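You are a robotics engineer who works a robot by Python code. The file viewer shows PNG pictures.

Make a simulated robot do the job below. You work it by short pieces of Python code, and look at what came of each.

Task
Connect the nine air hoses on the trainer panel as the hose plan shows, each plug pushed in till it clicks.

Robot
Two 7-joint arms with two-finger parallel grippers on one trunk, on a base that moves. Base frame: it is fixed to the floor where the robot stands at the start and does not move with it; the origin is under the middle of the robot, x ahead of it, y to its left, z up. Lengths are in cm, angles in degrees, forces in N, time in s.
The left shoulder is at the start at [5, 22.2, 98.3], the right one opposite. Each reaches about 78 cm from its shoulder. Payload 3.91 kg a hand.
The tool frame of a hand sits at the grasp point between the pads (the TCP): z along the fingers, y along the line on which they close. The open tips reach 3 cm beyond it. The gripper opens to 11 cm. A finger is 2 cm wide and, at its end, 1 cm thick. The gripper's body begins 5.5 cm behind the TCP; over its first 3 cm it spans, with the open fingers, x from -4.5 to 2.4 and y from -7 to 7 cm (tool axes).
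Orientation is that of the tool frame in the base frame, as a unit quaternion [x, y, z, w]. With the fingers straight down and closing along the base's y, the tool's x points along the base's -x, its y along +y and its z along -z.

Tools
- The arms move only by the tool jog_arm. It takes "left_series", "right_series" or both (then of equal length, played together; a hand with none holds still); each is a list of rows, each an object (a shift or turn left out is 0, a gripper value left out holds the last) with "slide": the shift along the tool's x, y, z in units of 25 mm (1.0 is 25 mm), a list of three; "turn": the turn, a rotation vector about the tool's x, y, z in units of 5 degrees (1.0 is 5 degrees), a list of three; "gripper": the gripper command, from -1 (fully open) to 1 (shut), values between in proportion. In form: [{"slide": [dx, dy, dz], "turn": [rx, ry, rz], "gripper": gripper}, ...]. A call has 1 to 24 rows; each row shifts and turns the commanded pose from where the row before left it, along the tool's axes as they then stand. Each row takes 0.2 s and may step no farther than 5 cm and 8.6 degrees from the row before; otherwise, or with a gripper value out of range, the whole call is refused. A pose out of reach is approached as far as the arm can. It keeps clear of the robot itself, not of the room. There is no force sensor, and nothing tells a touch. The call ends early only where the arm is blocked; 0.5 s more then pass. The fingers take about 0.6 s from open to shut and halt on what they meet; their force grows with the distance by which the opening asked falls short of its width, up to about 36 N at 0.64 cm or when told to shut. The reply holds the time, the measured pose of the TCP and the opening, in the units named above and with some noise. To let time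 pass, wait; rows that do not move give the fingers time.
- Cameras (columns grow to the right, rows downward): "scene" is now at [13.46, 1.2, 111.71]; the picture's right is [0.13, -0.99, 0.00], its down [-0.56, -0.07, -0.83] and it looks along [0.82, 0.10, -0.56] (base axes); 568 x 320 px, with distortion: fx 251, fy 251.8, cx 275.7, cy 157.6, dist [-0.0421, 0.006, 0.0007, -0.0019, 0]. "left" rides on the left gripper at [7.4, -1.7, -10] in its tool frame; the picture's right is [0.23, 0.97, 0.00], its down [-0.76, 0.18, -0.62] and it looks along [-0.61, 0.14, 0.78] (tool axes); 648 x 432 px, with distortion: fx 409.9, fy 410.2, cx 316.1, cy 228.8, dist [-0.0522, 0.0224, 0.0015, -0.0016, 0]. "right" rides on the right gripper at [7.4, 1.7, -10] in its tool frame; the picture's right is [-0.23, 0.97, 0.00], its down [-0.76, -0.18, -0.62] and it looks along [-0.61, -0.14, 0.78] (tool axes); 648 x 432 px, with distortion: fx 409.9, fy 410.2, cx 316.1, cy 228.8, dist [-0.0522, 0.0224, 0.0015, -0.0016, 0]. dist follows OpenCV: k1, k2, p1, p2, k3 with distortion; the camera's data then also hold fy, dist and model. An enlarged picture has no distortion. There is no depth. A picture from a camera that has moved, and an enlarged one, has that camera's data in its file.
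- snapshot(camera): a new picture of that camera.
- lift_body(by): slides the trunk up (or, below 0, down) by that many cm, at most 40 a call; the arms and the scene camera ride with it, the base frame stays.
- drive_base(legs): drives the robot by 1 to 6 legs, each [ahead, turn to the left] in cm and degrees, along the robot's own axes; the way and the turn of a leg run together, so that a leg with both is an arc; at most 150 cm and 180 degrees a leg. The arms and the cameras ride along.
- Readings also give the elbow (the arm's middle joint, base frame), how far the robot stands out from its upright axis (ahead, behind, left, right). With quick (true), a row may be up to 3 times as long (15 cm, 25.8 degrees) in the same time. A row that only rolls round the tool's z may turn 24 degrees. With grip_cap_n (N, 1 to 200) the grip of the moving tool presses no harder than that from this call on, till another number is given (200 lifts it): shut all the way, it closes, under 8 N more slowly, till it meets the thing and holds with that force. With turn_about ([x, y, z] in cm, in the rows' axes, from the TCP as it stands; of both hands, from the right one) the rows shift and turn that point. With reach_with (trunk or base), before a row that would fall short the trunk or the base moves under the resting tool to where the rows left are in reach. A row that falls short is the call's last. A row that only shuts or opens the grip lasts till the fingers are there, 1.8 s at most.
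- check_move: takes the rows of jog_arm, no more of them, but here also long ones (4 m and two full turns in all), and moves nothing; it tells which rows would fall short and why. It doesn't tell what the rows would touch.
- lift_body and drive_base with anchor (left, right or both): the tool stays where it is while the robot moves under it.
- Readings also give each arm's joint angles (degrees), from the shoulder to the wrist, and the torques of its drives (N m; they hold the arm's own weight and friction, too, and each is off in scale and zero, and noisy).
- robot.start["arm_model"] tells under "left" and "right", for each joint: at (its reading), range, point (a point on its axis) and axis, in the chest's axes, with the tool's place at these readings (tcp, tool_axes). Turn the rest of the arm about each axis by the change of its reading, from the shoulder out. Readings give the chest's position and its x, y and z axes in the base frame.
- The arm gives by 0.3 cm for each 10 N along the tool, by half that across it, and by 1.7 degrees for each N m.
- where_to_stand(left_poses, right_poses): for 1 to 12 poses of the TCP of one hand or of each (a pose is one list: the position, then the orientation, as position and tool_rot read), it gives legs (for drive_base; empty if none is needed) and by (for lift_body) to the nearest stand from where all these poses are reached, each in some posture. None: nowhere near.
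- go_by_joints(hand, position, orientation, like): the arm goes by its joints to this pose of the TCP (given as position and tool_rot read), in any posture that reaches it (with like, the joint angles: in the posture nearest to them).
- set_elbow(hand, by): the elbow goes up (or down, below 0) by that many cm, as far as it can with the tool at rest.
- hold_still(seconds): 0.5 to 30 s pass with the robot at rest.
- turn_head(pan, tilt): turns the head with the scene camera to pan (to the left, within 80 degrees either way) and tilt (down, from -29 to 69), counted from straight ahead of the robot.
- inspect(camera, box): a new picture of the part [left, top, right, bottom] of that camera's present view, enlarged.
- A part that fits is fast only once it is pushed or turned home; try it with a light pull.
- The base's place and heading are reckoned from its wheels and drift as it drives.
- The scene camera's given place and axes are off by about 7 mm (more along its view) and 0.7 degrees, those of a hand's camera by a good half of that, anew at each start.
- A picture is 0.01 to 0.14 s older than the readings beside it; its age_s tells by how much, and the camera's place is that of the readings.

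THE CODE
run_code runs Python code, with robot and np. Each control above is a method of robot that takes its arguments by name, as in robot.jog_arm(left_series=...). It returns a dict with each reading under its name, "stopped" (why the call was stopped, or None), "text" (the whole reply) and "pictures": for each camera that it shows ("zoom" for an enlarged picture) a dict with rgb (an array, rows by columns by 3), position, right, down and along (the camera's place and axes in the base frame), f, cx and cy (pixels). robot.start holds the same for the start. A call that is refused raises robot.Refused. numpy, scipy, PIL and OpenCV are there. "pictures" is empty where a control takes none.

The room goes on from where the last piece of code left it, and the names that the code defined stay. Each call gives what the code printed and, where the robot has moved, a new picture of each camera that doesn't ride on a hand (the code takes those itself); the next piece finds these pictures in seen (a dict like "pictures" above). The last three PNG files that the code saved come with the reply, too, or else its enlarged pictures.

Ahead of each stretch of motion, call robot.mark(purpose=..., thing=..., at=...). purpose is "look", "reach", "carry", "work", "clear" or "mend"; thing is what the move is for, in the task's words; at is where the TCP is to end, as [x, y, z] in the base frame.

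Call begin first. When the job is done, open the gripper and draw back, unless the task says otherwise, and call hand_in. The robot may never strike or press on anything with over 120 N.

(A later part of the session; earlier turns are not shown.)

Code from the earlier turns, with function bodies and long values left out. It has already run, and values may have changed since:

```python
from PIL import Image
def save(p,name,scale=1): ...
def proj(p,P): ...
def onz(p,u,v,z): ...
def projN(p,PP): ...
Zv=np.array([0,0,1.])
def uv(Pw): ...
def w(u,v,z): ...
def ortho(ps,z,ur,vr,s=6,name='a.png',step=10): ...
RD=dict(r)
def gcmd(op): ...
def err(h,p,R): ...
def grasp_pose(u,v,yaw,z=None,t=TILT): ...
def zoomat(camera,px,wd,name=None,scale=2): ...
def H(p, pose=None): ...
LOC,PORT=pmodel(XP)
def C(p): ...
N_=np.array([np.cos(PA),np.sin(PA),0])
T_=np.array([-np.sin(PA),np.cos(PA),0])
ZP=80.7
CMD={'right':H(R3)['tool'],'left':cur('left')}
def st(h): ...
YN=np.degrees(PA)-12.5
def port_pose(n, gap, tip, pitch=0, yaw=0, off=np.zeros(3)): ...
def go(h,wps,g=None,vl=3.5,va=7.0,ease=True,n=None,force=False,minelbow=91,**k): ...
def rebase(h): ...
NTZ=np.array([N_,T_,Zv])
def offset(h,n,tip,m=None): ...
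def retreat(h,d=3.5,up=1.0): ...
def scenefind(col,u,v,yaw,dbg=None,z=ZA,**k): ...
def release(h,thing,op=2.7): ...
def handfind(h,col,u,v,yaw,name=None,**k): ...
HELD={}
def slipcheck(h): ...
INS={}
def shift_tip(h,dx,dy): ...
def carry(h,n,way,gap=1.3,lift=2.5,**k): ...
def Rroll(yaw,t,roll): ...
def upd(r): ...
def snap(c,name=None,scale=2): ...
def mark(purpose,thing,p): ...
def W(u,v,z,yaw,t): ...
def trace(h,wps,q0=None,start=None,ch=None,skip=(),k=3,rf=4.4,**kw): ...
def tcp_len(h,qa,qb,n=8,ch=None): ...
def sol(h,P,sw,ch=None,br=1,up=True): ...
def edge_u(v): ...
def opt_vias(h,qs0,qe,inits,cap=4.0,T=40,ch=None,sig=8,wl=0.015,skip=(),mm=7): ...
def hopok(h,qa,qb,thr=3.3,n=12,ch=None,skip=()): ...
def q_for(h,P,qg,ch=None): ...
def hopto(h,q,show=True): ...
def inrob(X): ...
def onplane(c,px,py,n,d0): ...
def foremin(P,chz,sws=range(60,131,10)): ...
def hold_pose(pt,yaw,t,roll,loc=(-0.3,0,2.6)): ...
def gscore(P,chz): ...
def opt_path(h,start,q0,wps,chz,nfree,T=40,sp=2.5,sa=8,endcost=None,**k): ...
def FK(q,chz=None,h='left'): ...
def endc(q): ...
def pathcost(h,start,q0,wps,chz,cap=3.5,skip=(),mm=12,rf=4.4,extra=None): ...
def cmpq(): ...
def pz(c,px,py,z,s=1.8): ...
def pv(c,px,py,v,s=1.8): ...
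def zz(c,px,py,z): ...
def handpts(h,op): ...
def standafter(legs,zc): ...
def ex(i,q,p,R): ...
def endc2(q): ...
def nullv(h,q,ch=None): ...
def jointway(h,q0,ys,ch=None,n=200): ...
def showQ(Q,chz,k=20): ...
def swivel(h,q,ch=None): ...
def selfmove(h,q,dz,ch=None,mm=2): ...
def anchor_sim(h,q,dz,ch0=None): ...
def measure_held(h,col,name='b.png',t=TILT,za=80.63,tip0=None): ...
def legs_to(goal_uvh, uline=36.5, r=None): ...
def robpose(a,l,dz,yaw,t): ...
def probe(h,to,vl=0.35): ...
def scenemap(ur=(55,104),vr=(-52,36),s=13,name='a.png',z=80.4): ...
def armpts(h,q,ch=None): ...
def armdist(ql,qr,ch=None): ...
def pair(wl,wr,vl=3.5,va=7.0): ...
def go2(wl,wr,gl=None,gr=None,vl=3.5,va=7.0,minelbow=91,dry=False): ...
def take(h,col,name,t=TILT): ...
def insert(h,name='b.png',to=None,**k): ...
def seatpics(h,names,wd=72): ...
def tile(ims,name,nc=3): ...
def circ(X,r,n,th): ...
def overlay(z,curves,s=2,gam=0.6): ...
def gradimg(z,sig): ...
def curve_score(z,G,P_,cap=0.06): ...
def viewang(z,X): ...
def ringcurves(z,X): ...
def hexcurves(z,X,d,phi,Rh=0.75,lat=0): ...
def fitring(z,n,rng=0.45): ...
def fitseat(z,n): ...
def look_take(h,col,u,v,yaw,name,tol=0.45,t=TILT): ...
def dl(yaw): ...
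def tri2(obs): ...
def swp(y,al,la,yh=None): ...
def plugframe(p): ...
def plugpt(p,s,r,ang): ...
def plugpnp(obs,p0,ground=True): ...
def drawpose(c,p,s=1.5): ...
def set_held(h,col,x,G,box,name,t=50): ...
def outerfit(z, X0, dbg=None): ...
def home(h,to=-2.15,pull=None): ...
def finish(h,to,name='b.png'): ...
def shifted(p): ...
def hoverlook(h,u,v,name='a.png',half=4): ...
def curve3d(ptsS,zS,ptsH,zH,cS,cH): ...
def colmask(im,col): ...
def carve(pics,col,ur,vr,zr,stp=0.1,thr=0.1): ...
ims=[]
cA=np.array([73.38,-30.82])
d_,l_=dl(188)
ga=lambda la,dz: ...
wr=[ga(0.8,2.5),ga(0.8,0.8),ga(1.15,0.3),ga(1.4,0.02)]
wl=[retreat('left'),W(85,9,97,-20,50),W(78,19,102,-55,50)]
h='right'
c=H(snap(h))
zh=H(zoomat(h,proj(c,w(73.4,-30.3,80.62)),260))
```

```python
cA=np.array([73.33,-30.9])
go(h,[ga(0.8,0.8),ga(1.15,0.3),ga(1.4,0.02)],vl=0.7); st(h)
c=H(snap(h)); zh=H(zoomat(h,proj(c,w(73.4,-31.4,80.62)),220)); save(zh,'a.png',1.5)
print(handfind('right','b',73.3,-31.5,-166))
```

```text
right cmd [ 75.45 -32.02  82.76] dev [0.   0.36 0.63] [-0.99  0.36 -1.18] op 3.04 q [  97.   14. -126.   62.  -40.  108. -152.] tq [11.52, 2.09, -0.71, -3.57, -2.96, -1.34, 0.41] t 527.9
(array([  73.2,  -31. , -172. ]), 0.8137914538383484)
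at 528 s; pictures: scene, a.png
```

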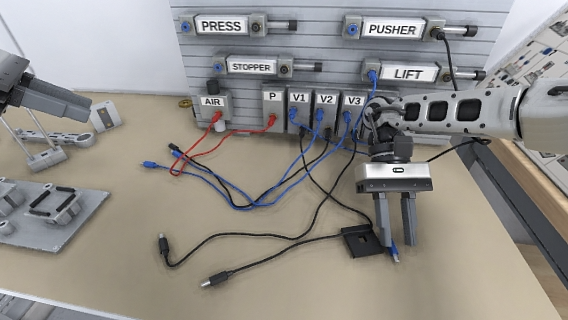

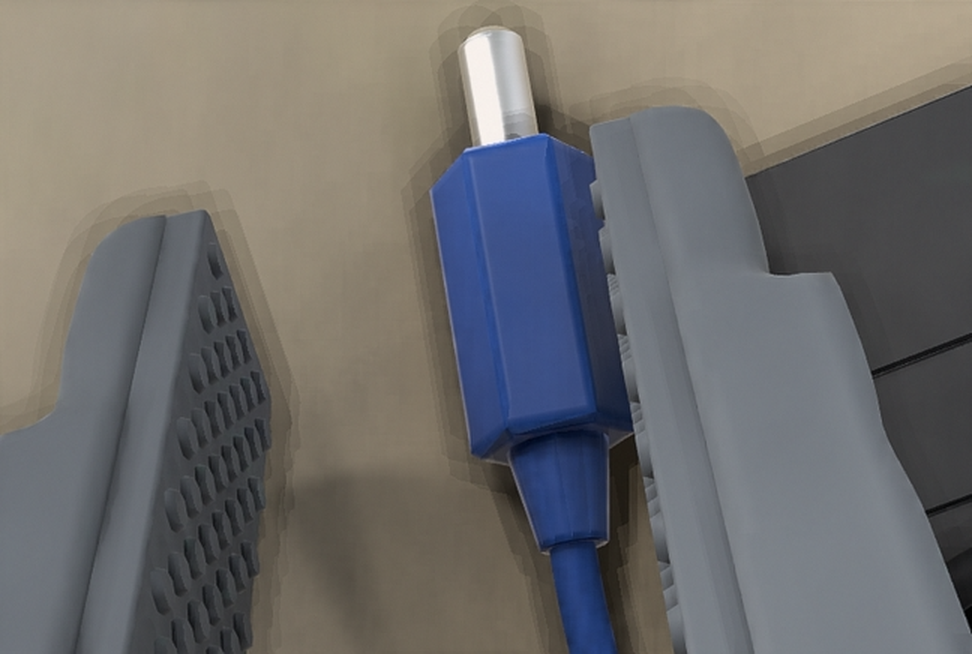

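```python
mark('mend','blue plug from V4',ga(2.0,0.02)[0])
go(h,[ga(1.0,0.72),ga(2.1,0.7)],vl=0.5); st(h)
c=H(snap(h)); zh=H(zoomat(h,proj(c,w(73.4,-31.8,80.62)),260)); save(zh,'a.png',1.5)
rr=handfind('right','b',73.3,-32,-166); print(rr)
```

```text
right cmd [ 75.54 -32.71  83.44] dev [ 0.11 -0.07 -0.08] [-0.18 -0.05 -0.26] op 2.95 q [  98.   15. -126.   63.  -41.  108. -151.] tq [19.14, 0.8, 2.61, -2.36, 0.56, 0.92, 0.08] t 529.5
(array([  73.24,  -32.18, -178.  ]), 0.7731260061264038)
at 530 s; pictures: scene, a.png
```

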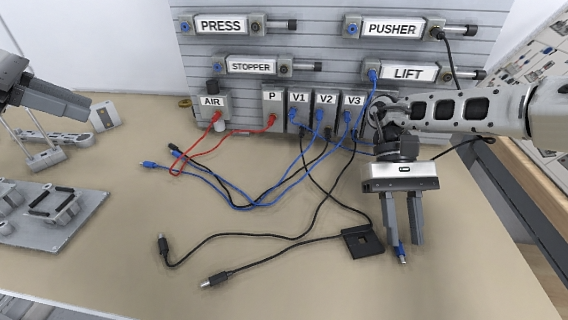

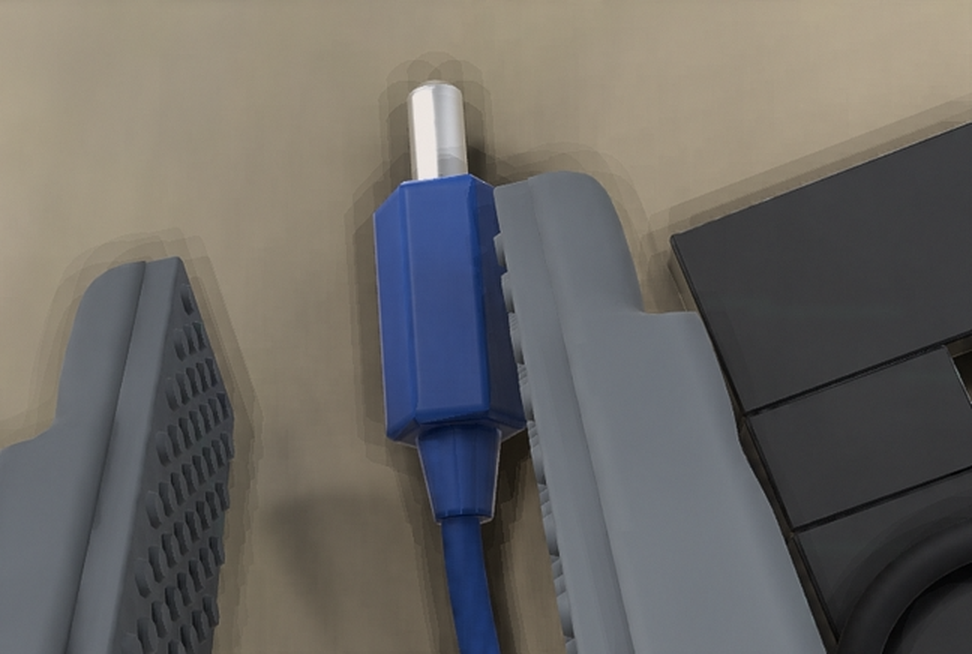

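```python
gA=grasp_pose(73.33,-32.45,183,ZP+0.02); mark('reach','blue plug from V4',gA[0])
go(h,[(gA[0]+0.7*Zv,gA[1]),gA],vl=0.6); st(h)
if abs(err(h,*CMD[h])[0][2])<0.25:
    print(look_take(h,'b',73.33,-32.45,183,'blue plug from V4')); print(HELD[h]['tip'],HELD[h]['shift'])
pp=port_pose('pusher_b',1.3,HELD[h]['tip'])
wc=[(CMD[h][0]+2.5*Zv,CMD[h][1]),W(75,-30,92,150,45),W(79,-27,100,95,48),W(84,-24,107,35,50),(pp[0]-3*N_,pp[1]),pp]
trace(h,wc);
```

```text
right cmd [ 75.27 -32.35  82.76] dev [-0.04 -0.06  0.06] [-0.26 -0.   -0.05] op 2.95 q [  98.   16. -127.   64.  -38.  105. -148.] tq [18.23, 0.22, 3.03, -2.94, 0.68, 0.9, 0.05] t 530.3
found ax 0.13 lat -0.27 dyaw -1 sc 0.78
opening 1.35
plug tip [ 0.74 -0.16  6.71] pitch -0.0 yaw -0.5 depth shift 1.88 med res 0.12 outl 1 / 27
prior [1.38 0.02 4.96] z 82.77 82.76
plug tip [ 1.41 -0.01  4.96] pitch 0.0 yaw -0.4 depth shift -0.01 med res 0.07 outl 0 / 27
True
[ 1.37 -0.02  5.05] -0.005478836961196082
2 [ 75. -32.  88.] [ 106.   22. -126.   71.  -31.  103. -135.] e 0.0 m 12 E [ 67. -49. 111.] 4.7 ('hand', 'lift')
5 [ 75. -30.  92.] [ 113.   30. -126.   81.  -24.   91. -118.] e 0.0 m 21 E [ 64. -53. 114.] 7.1 ('hand', 'pusher')
8 [ 76. -29.  95.] [ 119.   36. -127.   87.  -18.   79. -102.] e 0.0 m 20 E [ 62. -55. 116.] 8.9 ('hand', 'pusher')
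11 [ 78. -28.  98.] [ 125.   40. -129.   93.  -15.   66.  -87.] e 0.0 m 18 E [ 59. -57. 117.] 11.3 ('hand', 'pusher')
14 [ 80. -27. 101.] [ 134.   42. -133.  100.  -14.   49.  -70.] e 0.0 m 13 E [ 57. -58. 120.] 13.9 ('hand', 'pusher')
17 [ 81. -26. 104.] [ 146.   38. -141.  108.  -14.   31.  -50.] e 0.0 m 5 E [ 54. -56. 124.] 13.8 ('hand', 'pusher')
20 [ 83. -25. 106.] [ 155.   29. -146.  112.  -29.   18.  -14.] e 0.0 m 1 E [ 52. -52. 128.] 13.4 ('hand', 'pusher')
23 [ 85. -24. 108.] [ 159.   17. -146.  110.  -64.   18.   44.] e 0.0 m 0 E [ 51. -47. 131.] 11.2 ('hand', 'pusher')
26 [ 89. -23. 109.] [ 158.    5. -146.   99.  -69.   31.   68.] e 0.0 m 1 E [ 52. -40. 132.] 7.8 ('hand', 'pusher')
29 [ 94. -23. 109.] [ 150.   -1. -147.   84.  -65.   38.   68.] e 0.0 m 0 E [ 56. -38. 129.] 2.7 ('hand', 'pusher')
worst (np.float64(2.1), ('hand', 'table'), 0) maxerr 0.01 n 30
at 531 s; pictures: scene, a.png, b.png
```

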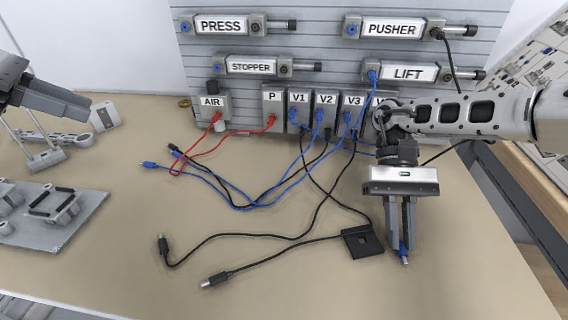

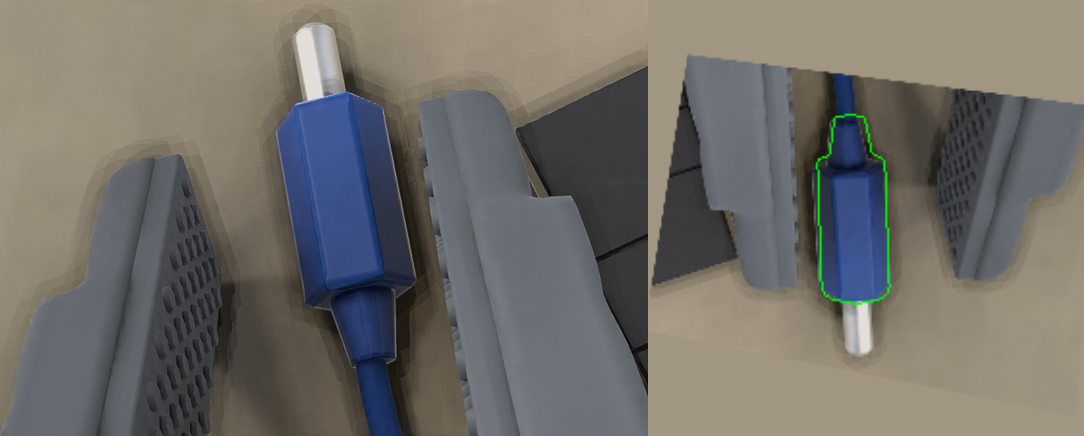

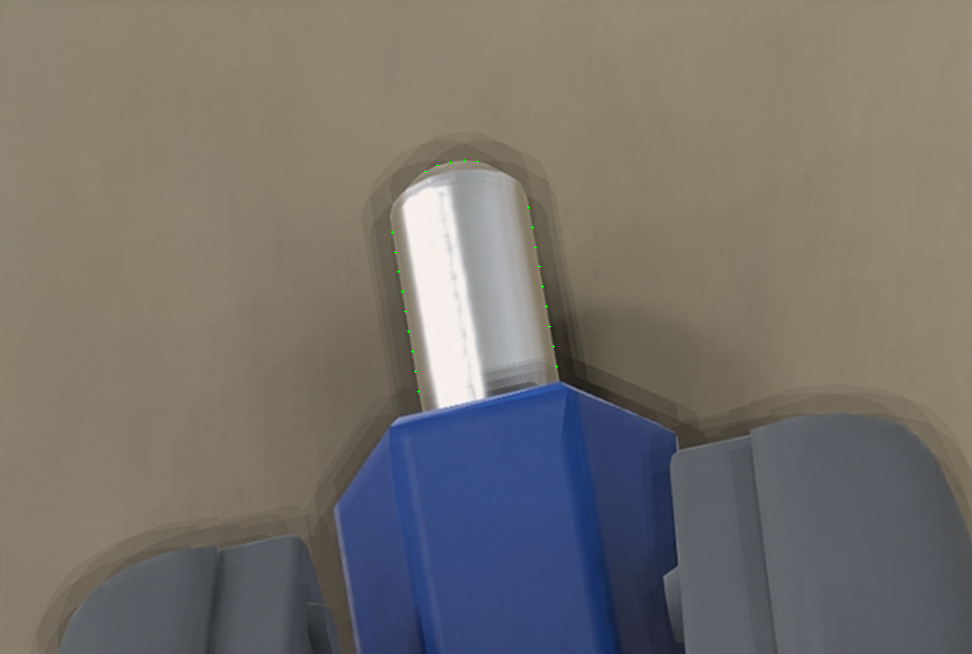

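```python
w1=[(CMD[h][0]+2.5*Zv,CMD[h][1]),W(75,-30,92,150,45),W(77,-28.5,96,120,47)]
q1,_=trace(h,w1,k=9)
```

```text
8 [ 76. -29.  95.] [ 118.   36. -127.   87.  -17.   78. -102.] e 0.0 m 20 E [ 62. -56. 115.] 8.8 ('hand', 'pusher')
10 [ 77. -29.  96.] [ 120.   38. -128.   89.  -16.   74.  -96.] e 0.0 m 19 E [ 61. -56. 116.] 9.5 ('hand', 'pusher')
worst (np.float64(2.2), ('hand', 'table'), 0) maxerr 0.01 n 11
at 531 s; pictures: none, as the robot has not moved
```

```python
w2=[W(79,-27,100,95,48),W(84,-24,107,35,50),(pp[0]-3*N_,pp[1]),pp,(pp[0]+3.5*N_,pp[1])]
for dz in (-8,-11):
    q2=selfmove(h,q1,dz); print(dz,q2.round()); trace(h,w2,q0=q2,start=w1[-1],k=5,skip=('pusher',))
```

```text
-8 [ 98.  44. -94.  89. -38.  82. -80.]
4 [ 80. -27. 101.] [108.  50. -97. 100. -44.  59. -48.] e 0.0 m 43 E [ 59. -61. 111.] 13.9 ('hand', 'lift')
9 [ 82. -25. 105.] [ 128.   47. -111.  111.  -68.   40.    5.] e 0.0 m 33 E [ 57. -60. 117.] 14.5 ('hand', 'lift')
14 [ 86. -23. 108.] [ 142.   29. -122.  107.  -92.   45.   63.] e 0.0 m 25 E [ 57. -52. 125.] 12.0 ('hand', 'lift')
19 [ 96. -23. 109.] [ 134.   10. -125.   77.  -88.   55.   69.] e 0.0 m 22 E [ 61. -43. 124.] 4.9 ('hand', 'panel')
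20 [ 97. -23. 109.] [ 133.    9. -124.   74.  -88.   55.   67.] e 0.0 m 22 E [ 62. -43. 124.] 3.6 ('hand', 'panel')
worst (np.float64(3.6), ('hand', 'panel'), 20) maxerr 0.02 n 21
-11 [ 90.  44. -81.  89. -45.  86. -75.]
4 [ 80. -27. 101.] [ 97.  50. -83. 100. -52.  64. -43.] e 0.0 m 43 E [ 59. -61. 107.] 13.9 ('hand', 'lift')
9 [ 82. -25. 105.] [113.  49. -93. 111. -78.  49.  10.] e 0.0 m 33 E [ 58. -61. 113.] 14.5 ('hand', 'lift')
14 [ 86. -23. 108.] [ 124.   35. -100.  107. -102.   62.   60.] e 0.0 m 36 E [ 60. -55. 119.] 12.0 ('hand', 'lift')
19 [ 96. -23. 109.] [ 122.   16. -104.   77. -105.   69.   68.] e 0.0 m 39 E [ 64. -46. 119.] 4.9 ('hand', 'panel')
20 [ 97. -23. 109.] [ 121.   15. -104.   74. -104.   68.   65.] e 0.0 m 37 E [ 65. -45. 119.] 3.6 ('hand', 'panel')
worst (np.float64(3.6), ('hand', 'panel'), 20) maxerr 0.01 n 21
at 531 s; pictures: none, as the robot has not moved
```

```python
mark('carry','blue plug from V4 to PUSHER',pp[0])
go(h,w1); r=upd(robot.set_elbow(hand=h,by=-11)); print(r['stopped']); st(h)
go(h,[W(79,-27,100,95,48),W(83,-25,105,45,50)]); st(h)
zoomat('scene',(375,140),200,'a.png',2); snap(h,'b.png',1.5)
```

```text
None
right cmd [ 77.  -28.5  96. ] dev [ 0.02 -0.01 -0.16] [-0.32 -0.18 -0.3 ] op 1.35 q [ 89.  44. -80.  89. -46.  87. -74.] tq [16.73, 0.36, 4.41, -0.49, 1.21, -0.43, -0.04] t 535.2
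right cmd [ 83. -25. 105.] dev [ 0.01 -0.04 -0.07] [-0.1   0.37 -0.08] op 1.35 q [112.  48. -90. 112. -90.  52.  25.] tq [13.39, 0.01, 4.69, -3.21, -0.05, -1.15, -0.04] t 538.1
at 538 s; pictures: scene, a.png, b.png
```

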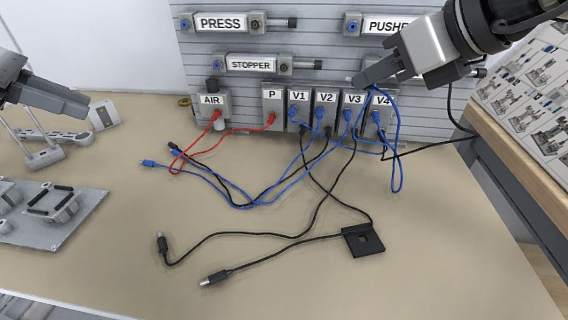

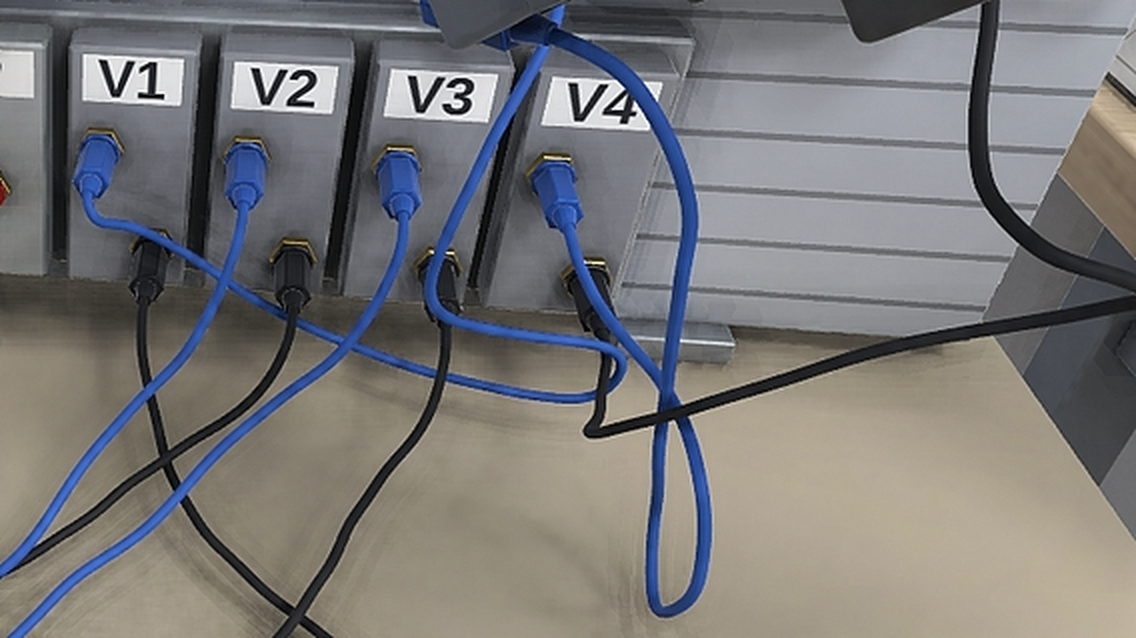

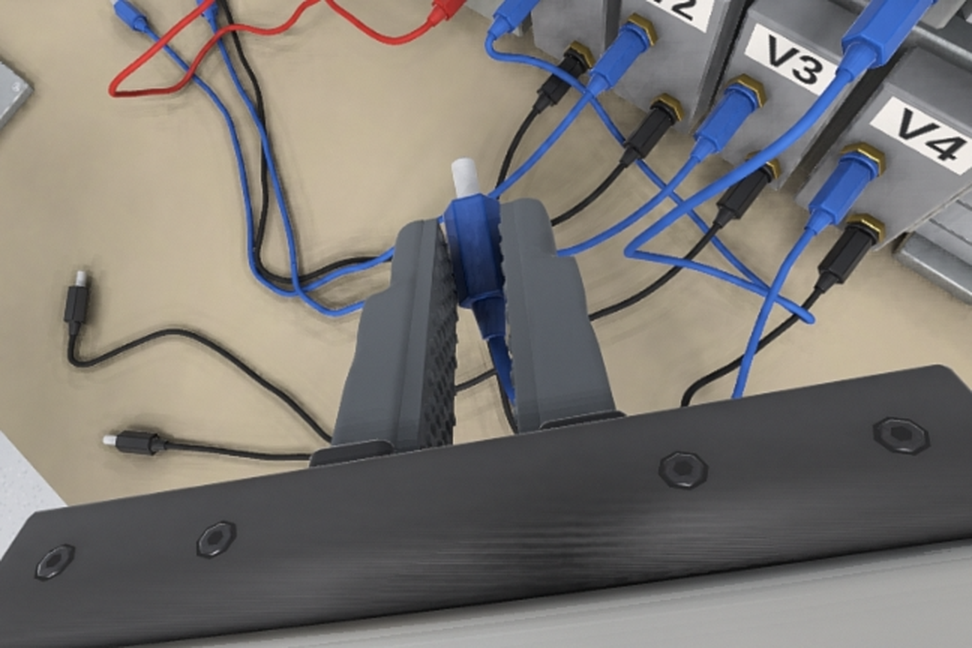

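```python
print(carry(h,'pusher_b',[W(86,-23.3,108,12,50),(pp[0]-3*N_,pp[1])],lift=0))
```

```text
right cmd [ 93.77 -23.23 109.43] dev [-0.11 -0.05 -0.01] [-0.35  0.24  0.13] op 1.35 q [ 119.   19.  -98.   84. -109.   75.   70.] tq [17.42, 1.47, 4.17, -3.47, -0.94, -0.36, 0.08] t 540.3
slip px -1 3 score 1.00
pusher_b gap/lat/vert [1.21 0.   0.11] port diff [-0.1  -0.04  0.02] rms 0.005 n 90
True
at 540 s; pictures: scene, c.png, a.png
```

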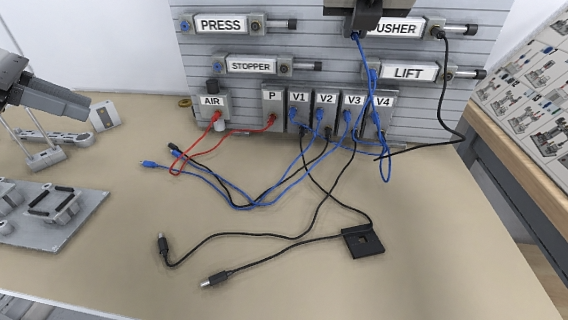

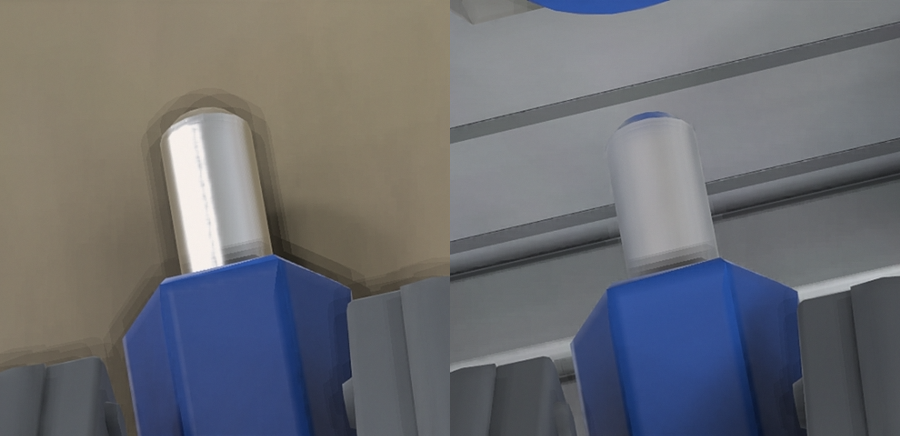

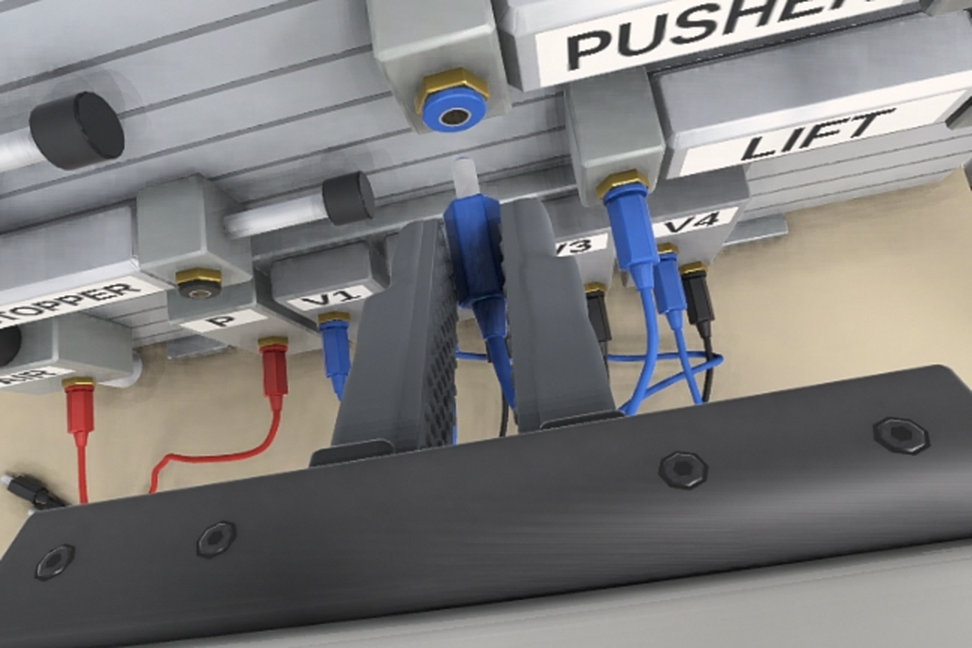

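```python
print(insert(h,to=-2.1))
```

```text
enter: gap -0.41 lat 0.01 match 0.98 F [ 4.75  1.45 -2.05]
home: gap -1.325 match 0.96 F [22.69  3.99  0.87]
pull: gap -1.337 match 0.97 F [-5.3  -1.77 -0.54]
SEATED
True
at 544 s; pictures: scene, b.png
```

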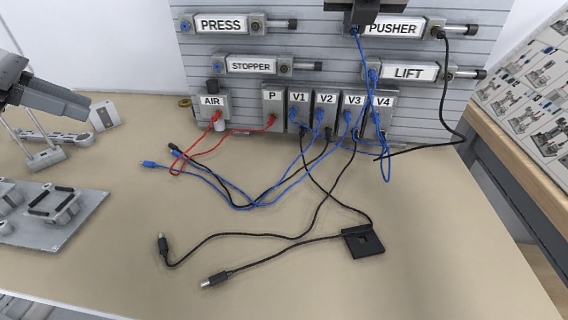

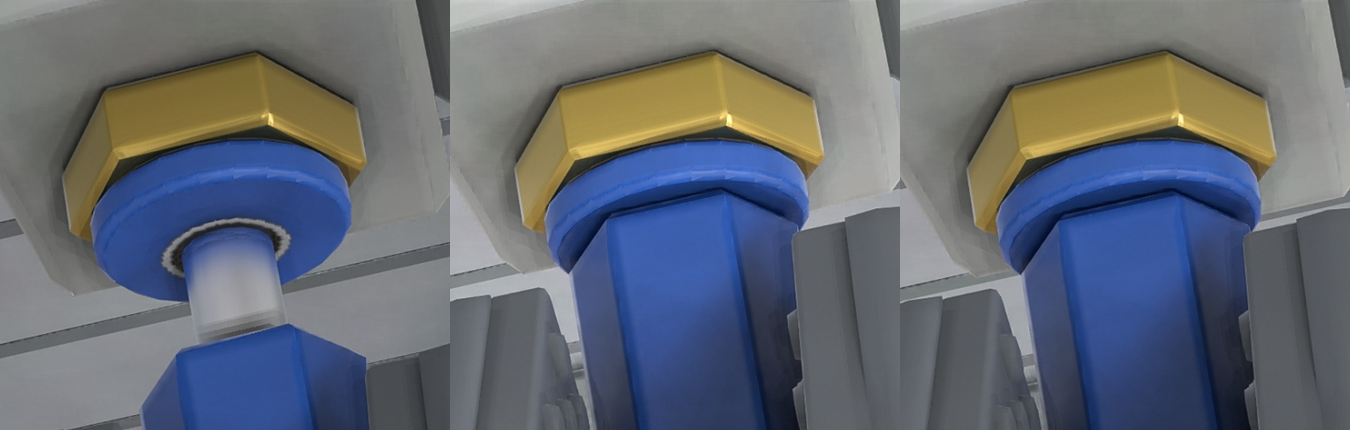

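```python
release(h,'blue plug in PUSHER')
for n,wd in (('pusher_b',108),('lift_b',72)):
    o=seatpics(h,[n],wd); d,phi,sc,im=fitseat(o[0][1],n); print(n,'gap %.3f sc %.2f'%(d,sc))
rebase(h)
dbg=[]; r1=scenefind('k',65.7,-4,120,dbg=dbg); r3=scenefind('k',70.3,6.7,30,dbg=dbg); print(r1,r3)
Image.fromarray(np.hstack(dbg)).save('b.png')
g1=grasp_pose(*r1[0],ZP)
wa=[retreat(h),W(85,-21,111,15,48),W(76,-15,102,65,48),W(68.5,-8,91,110,50),(g1[0]+2.5*Zv,g1[1])]
q1,_=trace(h,wa+[g1],k=3)
```

```text
pusher_b gap 0.074 sc 0.97
lift_b gap 0.116 sc 0.87
(array([ 65.48,  -4.18, 122.  ]), 0.7953521609306335) (array([69.8,  6.4, 41. ]), 0.7223597764968872)
2 [ 89. -22. 112.] [ 123.   23.  -93.   92. -104.   76.   66.] e 0.0 m 39 E [ 63. -50. 119.] 7.5 ('hand', 'pusher')
5 [ 82. -20. 109.] [120.  32. -89. 109. -99.  68.  57.] e 0.0 m 34 E [ 62. -54. 118.] 14.2 ('hand', 'pusher')
8 [ 79. -17. 106.] [113.  36. -87. 116. -95.  58.  41.] e 0.0 m 28 E [ 62. -55. 114.] 17.8 ('hand', 'press')
11 [ 76. -15. 102.] [105.  37. -86. 117. -87.  49.  18.] e 0.0 m 27 E [ 63. -56. 111.] 19.0 ('upper', 'bench')
14 [ 72. -12.  97.] [ 95.  33. -85. 115. -77.  47.  -8.] e 0.0 m 29 E [ 65. -54. 107.] 14.7 ('hand', 'table')
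17 [69. -8. 92.] [ 84.  25. -84. 108. -68.  51. -34.] e 0.0 m 35 E [ 67. -50. 102.] 9.3 ('hand', 'table')
20 [67. -6. 84.] [ 74.  17. -88.  98. -67.  55. -54.] e 0.0 m 39 E [ 67. -46.  97.] 1.3 ('hand', 'table')
21 [67. -6. 83.] [ 73.  17. -88.  98. -67.  55. -55.] e 0.0 m 39 E [ 67. -46.  96.] 0.1 ('hand', 'table')
worst (np.float64(0.1), ('hand', 'table'), 21) maxerr 0.00 n 22
at 544 s; pictures: scene, b.png
```

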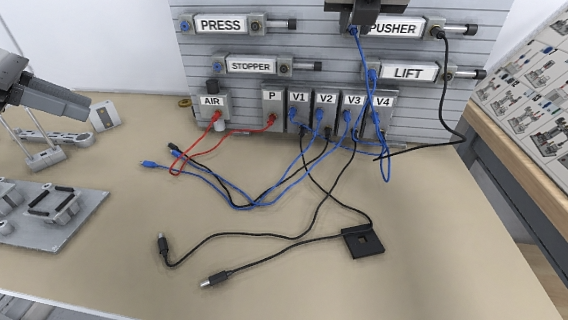

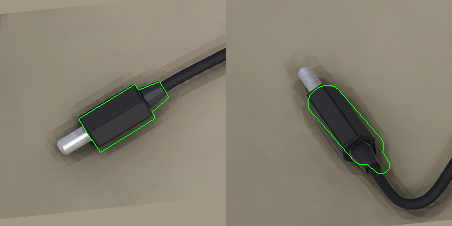

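```python
u1,v1,y1=r1[0]; d_,l_=dl(y1); g1=grasp_pose(u1-0.1*d_[0],v1-0.1*d_[1],y1,ZP+0.02)
mark('reach','black plug from V1',g1[0])
go(h,wa[:-1]+[(g1[0]+3*Zv,g1[1]),g1],g=lambda n:[gcmd(2.7)]*4+[gcmd(2.9)]*(n-4)); st(h)
zh=hoverlook(h,u1,v1,'a.png')
```

```text
right cmd [66.56 -5.91 82.76] dev [-0.05 -0.09  0.14] [ 0.09 -0.    0.16] op 2.96 q [ 72.  17. -88.  98. -68.  55. -55.] tq [14.76, -0.05, 4.6, 1.87, 0.79, -0.73, 0.03] t 549.0
at 549 s; pictures: scene, a.png
```

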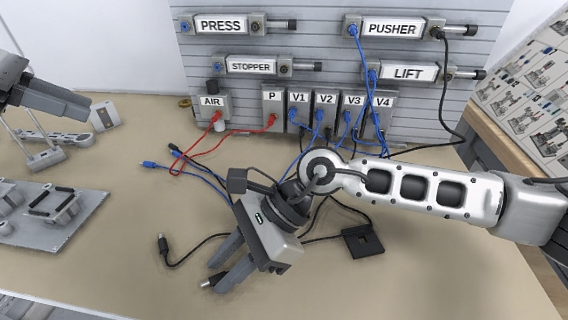

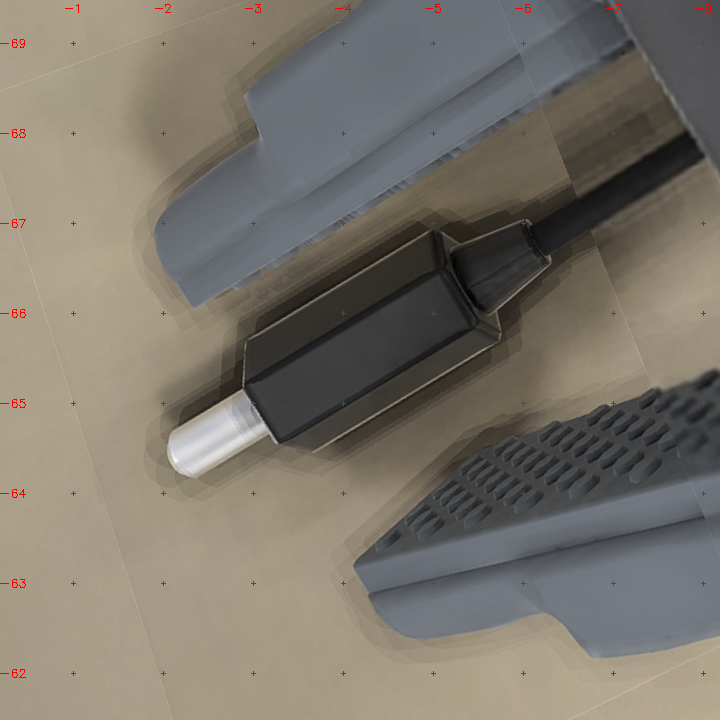

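```python
print(take(h,'k','black plug from V1')); print(HELD[h]['tip'],HELD[h]['shift'])
def port_pose_r(n,gap,tip,roll):
    R=Rroll(YN,50,roll); return PORT[n]-(gap+0.07)*N_-R@tip,R
for roll in (45,):
    pp=port_pose_r('lift_k',1.3,HELD[h]['tip'],roll); print(roll,uv(pp[0]),uv(pp[0]+pp[1]@np.array([7.4,1.7,-10])))
    wc=[(CMD[h][0]+2.5*Zv,CMD[h][1]),W(68,-15,92,100,50),W(72,-30,98,60,50),(w(78,-44,100),Rroll(20,50,20)),(w(86,-47,101),Rroll(3,50,roll)),(pp[0]-2.5*N_-0.5*T_,pp[1]),pp,(pp[0]+2.7*N_,pp[1])]
    trace(h,wc,k=3)
```

```text
opening 1.35
plug tip [1.18 0.01 4.89] pitch -0.0 yaw 0.0 depth shift 0.11 med res 0.08 outl 0 / 27
prior [1.1  0.02 4.73] z 82.85 82.76
True
[ 1.14 -0.    4.98] 0.11384793630127506
45 [ 92.96 -44.34 100.89] [ 89.6  -53.95 108.24]
2 [ 67. -10.  90.] [ 80.  28. -85. 112. -70.  51. -37.] e 0.0 m 32 E [ 66. -52. 100.] 6.9 ('hand', 'table')
5 [ 69. -19.  94.] [ 87.  50. -83. 127. -74.  47. -19.] e 0.0 m 17 E [ 60. -61. 104.] 11.4 ('hand', 'table')
8 [ 71. -27.  97.] [ 93.  67. -82. 134. -79.  47.  -3.] e 0.0 m 10 E [ 53. -66. 106.] 13.7 ('upper', 'blocks')
11 [ 73. -34.  99.] [ 95.  80. -81. 134. -80.  48.   7.] e 0.0 m 10 E [ 46. -68. 105.] 15.5 ('upper', 'bench')
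14 [ 76. -42. 100.] [ 95.  88. -80. 129. -79.  48.  16.] e 0.0 m 15 E [ 42. -69. 105.] 15.2 ('hand', 'bench')
17 [ 80. -45. 100.] [ 94.  86. -81. 121. -81.  45.  32.] e 0.0 m 22 E [ 43. -69. 105.] 14.1 ('hand', 'bench')
20 [ 86. -47. 101.] [ 92.  80. -82. 110. -78.  37.  43.] e 0.0 m 34 E [ 46. -68. 105.] 9.9 ('hand', 'lift')
23 [ 94. -44. 101.] [ 93.  64. -85.  95. -92.  35.  57.] e 0.0 m 48 E [ 54. -65. 106.] 1.2 ('hand', 'lift')
24 [ 96. -44. 101.] [ 93.  62. -84.  92. -90.  35.  55.] e 0.0 m 52 E [ 55. -65. 106.] 0.0 ('hand', 'lift')
worst (np.float64(0.0), ('hand', 'lift'), 24) maxerr 0.00 n 25
at 550 s; pictures: scene, b.png
```

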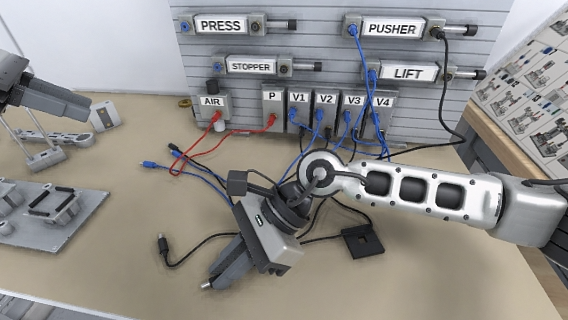

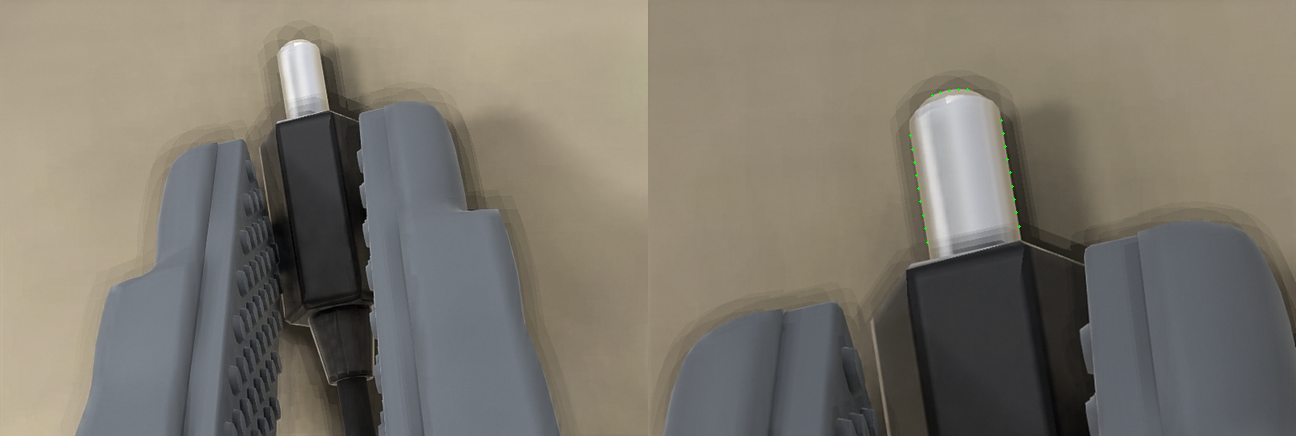

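```python
HELD[h]['tip']=HELD[h]['tip']-0.05*HELD[h]['los']
pp=port_pose_r('lift_k',1.3,HELD[h]['tip'],45)
mark('carry','black plug from V1 to LIFT',pp[0])
c=C(snap('scene')); zK=C(zoomat('scene',(440,100),230))
go(h,wc[:3]+[(w(77,-44,100),Rroll(20,50,20))]); st(h)
ch_=H(snap(h,'b.png',1.5)); c=C(snap('scene')); zK2=C(zoomat('scene',(420,130),260,'a.png'))
g,S=carve([ch_,zK],'k',(78,98),(-52,-28),(83,108),0.2)
for j in range(0,g.shape[2],8):
    s=S[:,:,j]
    if s.max()>0.12: m=s>0.75*s.max(); P_=g[:,:,j][m]; print(P_.mean(0).round(1),P_.std(0).round(1),'%.2f'%s.max())
```

```text
right cmd [ 77. -44. 100.] dev [-0.15  0.01  0.08] [-0.39  0.08  0.03] op 1.35 q [ 92.  89. -76. 127. -83.  50.  29.] tq [7.71, 0.06, 4.38, -1.53, -0.02, -1.06, 0.06] t 553.7
[ 91.4 -31.2  84.6] [0.1 0.2 0. ] 0.15
[ 89.6 -31.6  86.2] [0.3 0.3 0. ] 0.17
[ 88.4 -32.4  87.8] [0.3 0.4 0. ] 0.16
[ 87.3 -33.3  89.4] [0.2 0.3 0. ] 0.16
[ 86.2 -34.4  91. ] [0. 0. 0.] 0.14
[ 84.4 -34.9  92.6] [1.6 3.5 0. ] 0.19
[ 81.1 -40.2  94.2] [1.9 0.6 0. ] 0.25
[ 81.  -35.3  95.8] [1.1 3.4 0. ] 0.18
[ 80.5 -39.9  97.4] [0.3 0.5 0. ] 0.21
at 554 s; pictures: scene, b.png, a.png
```

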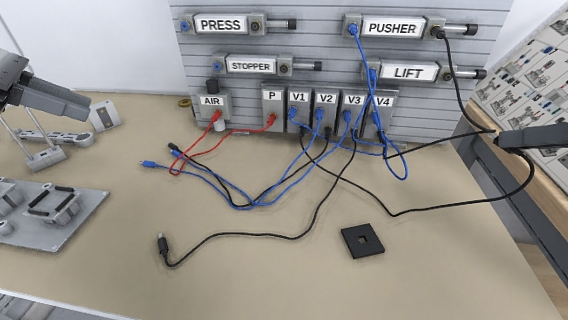

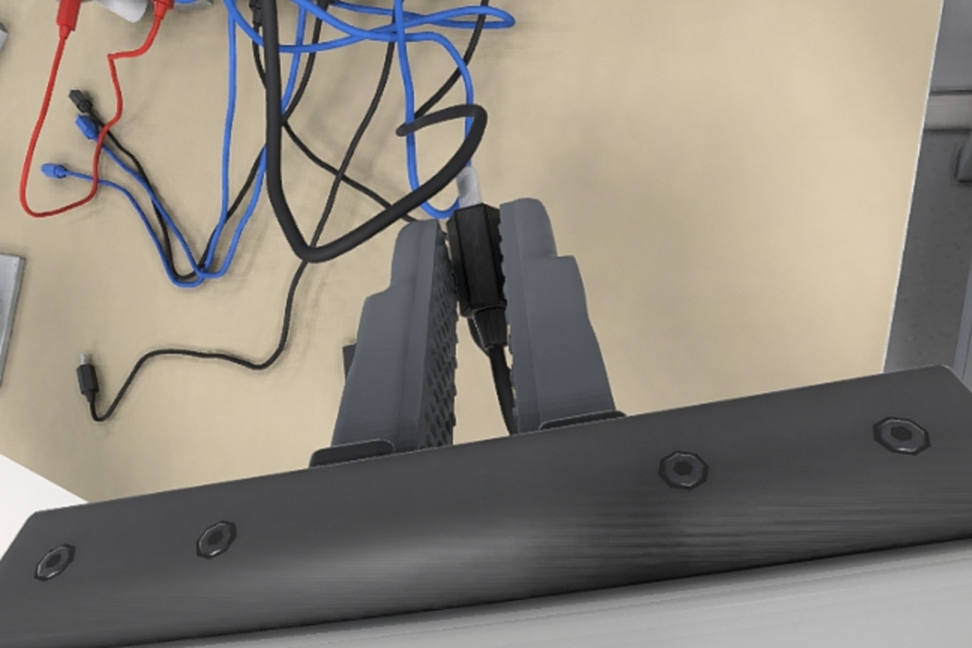

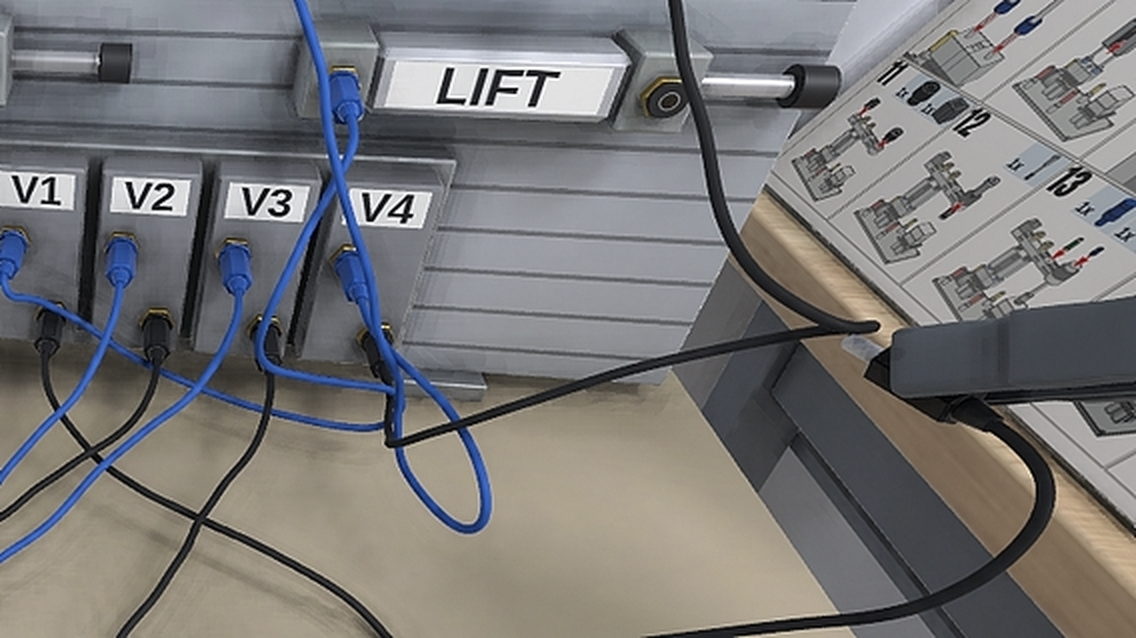

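```python
def raycurve(cA,ptsA,sA,cB,ptsB,sB):
    from scipy.interpolate import interp1d
    P_=(np.array(ptsB,float)+.5)/sB-.5; t=np.concatenate([[0],np.cumsum(np.linalg.norm(np.diff(P_,axis=0),axis=1))]); tt=np.linspace(0,t[-1],400); D=interp1d(t,P_,axis=0,kind='linear')(tt)
    for p in ptsA:
        d=onz(cA,(p[0]+.5)/sA-.5,(p[1]+.5)/sA-.5,60)-cA['position']; d/=np.linalg.norm(d); X=cA['position']+np.arange(8,40,0.05)[:,None]*d
        a,b=projN(cB,X); dd=np.linalg.norm(np.stack([a,b],1)[:,None]-D[None],axis=2); m=dd.min(1)
        loc=[i for i in range(1,len(m)-1) if m[i]<m[i-1] and m[i]<=m[i+1] and m[i]<4]
        print(p,[(uv(X[i]).round(1).tolist(),round(float(tt[dd[i].argmin()]/t[-1]),2)) for i in loc])
raycurve(ch_,[(268,10),(272,100),(277,200),(312,255),(370,228),(440,185),(480,120),(440,115),(402,130)],1.5,zK2,[(675,0),(690,90),(712,170),(735,250),(790,305),(872,327),(800,333),(700,350),(560,392),(395,443)],2)
print('tip',uv(CMD[h][0]+CMD[h][1]@HELD[h]['tip']))
```

```text
(268, 10) [([83.9, -37.5, 101.5], 0.22)]
(272, 100) [([82.0, -37.3, 100.8], 0.27)]
(277, 200) [([79.4, -37.6, 100.4], 0.35)]
(312, 255) [([78.0, -39.1, 100.3], 0.44), ([78.1, -38.7, 99.9], 0.51)]
(370, 228) [([78.9, -40.2, 99.7], 0.45), ([78.9, -40.2, 99.5], 0.47)]
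(440, 185) [([80.2, -41.6, 98.8], 0.46)]
(480, 120) [([82.3, -41.9, 98.0], 0.42), ([82.7, -41.2, 97.0], 0.55), ([82.8, -41.2, 96.9], 0.55), ([82.9, -41.1, 96.8], 0.56)]
(440, 115) [([82.4, -40.8, 98.2], 0.38), ([84.1, -38.3, 94.9], 0.69), ([84.1, -38.2, 94.8], 0.7), ([84.2, -38.2, 94.7], 0.7), ([84.2, -38.1, 94.6], 0.71), ([84.3, -38.0, 94.5], 0.71), ([84.3, -37.9, 94.4], 0.71), ([84.4, -37.9, 94.3], 0.72), ([84.4, -37.8, 94.2], 0.72), ([84.5, -37.7, 94.1], 0.73), ([84.5, -37.6, 94.0], 0.73), ([84.6, -37.6, 93.9], 0.73), ([84.6, -37.5, 93.8], 0.74), ([84.7, -37.4, 93.7], 0.74), ([84.7, -37.4, 93.6], 0.75), ([84.8, -37.3, 93.5], 0.75), ([84.8, -37.2, 93.4], 0.75), ([84.8, -37.2, 93.4], 0.76), ([84.9, -37.1, 93.2], 0.76), ([84.9, -37.0, 93.2], 0.76), ([85.0, -37.0, 93.1], 0.77), ([85.0, -36.9, 93.0], 0.77), ([85.1, -36.8, 92.9], 0.78), ([85.1, -36.8, 92.8], 0.78), ([85.2, -36.7, 92.7], 0.78), ([85.2, -36.6, 92.6], 0.79), ([85.3, -36.6, 92.5], 0.79), ([85.3, -36.5, 92.5], 0.79), ([85.4, -36.4, 92.4], 0.8), ([85.4, -36.4, 92.3], 0.8), ([85.4, -36.3, 92.2], 0.8), ([85.5, -36.2, 92.0], 0.81), ([85.6, -36.1, 91.9], 0.81), ([85.7, -35.9, 91.7], 0.82), ([85.7, -35.9, 91.6], 0.82), ([85.8, -35.8, 91.5], 0.83), ([85.9, -35.6, 91.3], 0.84), ([85.9, -35.6, 91.2], 0.84), ([86.0, -35.5, 91.1], 0.84), ([86.0, -35.5, 91.1], 0.84), ([86.2, -35.2, 90.6], 0.86), ([86.3, -35.1, 90.6], 0.86), ([86.3, -35.1, 90.5], 0.86), ([86.3, -35.0, 90.4], 0.87), ([86.4, -34.9, 90.3], 0.87), ([86.4, -34.9, 90.3], 0.87), ([86.5, -34.8, 90.2], 0.87), ([86.5, -34.8, 90.1], 0.88), ([86.5, -34.7, 90.0], 0.88), ([86.8, -34.4, 89.6], 0.89), ([86.8, -34.3, 89.5], 0.9), ([86.8, -34.3, 89.5], 0.9), ([86.9, -34.2, 89.4], 0.9), ([86.9, -34.2, 89.3], 0.9), ([86.9, -34.1, 89.2], 0.91), ([87.0, -34.1, 89.2], 0.91), ([87.0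, -34.0, 89.1], 0.91)]
(402, 130) [([81.8, -40.0, 98.7], 0.37), ([84.4, -35.6, 93.5], 0.8), ([84.4, -35.5, 93.3], 0.8), ([84.5, -35.3, 93.1], 0.81), ([84.6, -35.2, 93.0], 0.81), ([84.6, -35.1, 92.8], 0.82), ([84.7, -34.9, 92.7], 0.83), ([84.8, -34.9, 92.6], 0.83), ([84.9, -34.7, 92.4], 0.84), ([84.9, -34.7, 92.3], 0.84), ([85.0, -34.5, 92.2], 0.85), ([85.0, -34.5, 92.1], 0.85), ([85.0, -34.4, 92.0], 0.85), ([85.1, -34.3, 91.8], 0.86), ([85.2, -34.2, 91.8], 0.86), ([85.2, -34.1, 91.7], 0.87), ([85.3, -34.0, 91.5], 0.87), ([85.3, -33.9, 91.4], 0.88), ([85.4, -33.9, 91.4], 0.88), ([85.4, -33.8, 91.3], 0.88), ([85.5, -33.6, 91.0], 0.89), ([85.5, -33.5, 91.0], 0.89), ([85.6, -33.5, 90.9], 0.9), ([85.6, -33.4, 90.8], 0.9), ([85.7, -33.4, 90.8], 0.9), ([85.7, -33.3, 90.7], 0.9), ([85.7, -33.2, 90.6], 0.91), ([85.8, -33.0, 90.4], 0.92), ([85.9, -33.0, 90.3], 0.92), ([85.9, -32.9, 90.2], 0.92), ([85.9, -32.8, 90.1], 0.92), ([86.0, -32.8, 90.1], 0.93), ([86.0, -32.7, 90.0], 0.93), ([86.1, -32.7, 89.9], 0.93), ([86.1, -32.6, 89.9], 0.93), ([86.1, -32.5, 89.8], 0.94), ([86.2, -32.5, 89.7], 0.94), ([86.2, -32.4, 89.6], 0.94), ([86.2, -32.4, 89.6], 0.94), ([86.3, -32.3, 89.5], 0.95), ([86.3, -32.2, 89.4], 0.95), ([86.3, -32.2, 89.4], 0.95), ([86.4, -32.1, 89.3], 0.95), ([86.4, -32.1, 89.2], 0.96), ([86.4, -32.0, 89.1], 0.96), ([86.5, -31.9, 89.0], 0.96), ([86.5, -31.9, 89.0], 0.96), ([86.6, -31.8, 88.9], 0.97), ([86.6, -31.7, 88.8], 0.97), ([86.6, -31.7, 88.7], 0.97), ([86.7, -31.6, 88.7], 0.97), ([86.7, -31.6, 88.6], 0.98), ([86.7, -31.5, 88.5], 0.98), ([86.8, -31.4, 88.5], 0.98), ([86.8, -31.4, 88.4], 0.98), ([86.9, -31.3, 88.3], 0.99), ([86.9, -31.2, 88.2], 0.99), ([86.9, -31.2, 88.1], 0.99), ([87.0, -31.1, 88.1], 0.99), ([87.0, -31.0, 88.0], 1.0), ([87.0, -31.0, 87.9], 1.0)]
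tip [ 80.98 -41.72  97.85]
at 554 s; pictures: none, as the robot has not moved
```

```python
def carry_r(h,n,way,roll,gap=1.3,**k):
    Hd=HELD[h]; pp=port_pose_r(n,gap,Hd['tip'],roll)
    mark('carry',Hd['name']+' to '+n,pp[0])
    go(h,list(way)+[pp],**k); st(h)
    (dx,dy),G=slipcheck(h); Hd['G2']=G
    Image.fromarray(np.hstack([Hd['G']['rgb'][:,100:550],G['rgb'][:,100:550]]).astype(np.uint8)).save('c.png')
    if abs(dx)>8 or abs(dy)>20: print('SLIP')
    else: shift_tip(h,dx*2,dy)
    o,m=offset(h,n,Hd['tip']); INS[h]=dict(n=n,o=o,m=m,start=CMD[h],tq=RD[h+'_joint torques']); snap(h,'a.png',1.5)
way=[(w(77.5,-48,100.5),Rroll(10,50,32)),(w(85,-49,101),Rroll(2,50,45)),(pp[0]-2.5*N_+1.2*(w(0,-1,0)-w(0,0,0)),pp[1])]
trace(h,way+[pp],k=3)
carry_r(h,'lift_k',way,45)
print(NTZ,T_)
```

```text
2 [ 78. -48. 101.] [ 91.  94. -77. 123. -76.  44.  33.] e 0.0 m 21 E [ 39. -69. 105.] 13.1 ('hand', 'bench')
5 [ 87. -48. 101.] [ 89.  79. -80. 107. -82.  37.  46.] e 0.0 m 36 E [ 46. -68. 105.] 8.5 ('hand', 'lift')
8 [ 93. -44. 101.] [ 91.  66. -81.  99. -94.  36.  59.] e 0.0 m 45 E [ 53. -66. 105.] 2.7 ('hand', 'lift')
worst (np.float64(2.7), ('hand', 'lift'), 8) maxerr 0.00 n 9
right cmd [ 92.99 -44.31 100.86] dev [-0.02  0.01 -0.  ] [-0.18 -0.02 -0.28] op 1.35 q [ 94.  66. -86.  99. -93.  35.  59.] tq [13.47, 0.47, 5.23, -0.57, -0.01, -1.4, 0.05] t 556.0
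slip px -2 1 score 0.90
lift_k gap/lat/vert [1.28 0.17 0.24] port diff [-0.05  0.17  0.25] rms 0.004 n 90
[[ 0.99  0.17  0.  ]
 [-0.17  0.99  0.  ]
 [ 0.    0.    1.  ]] [-0.17  0.99  0.  ]
at 556 s; pictures: scene, c.png, a.png
```

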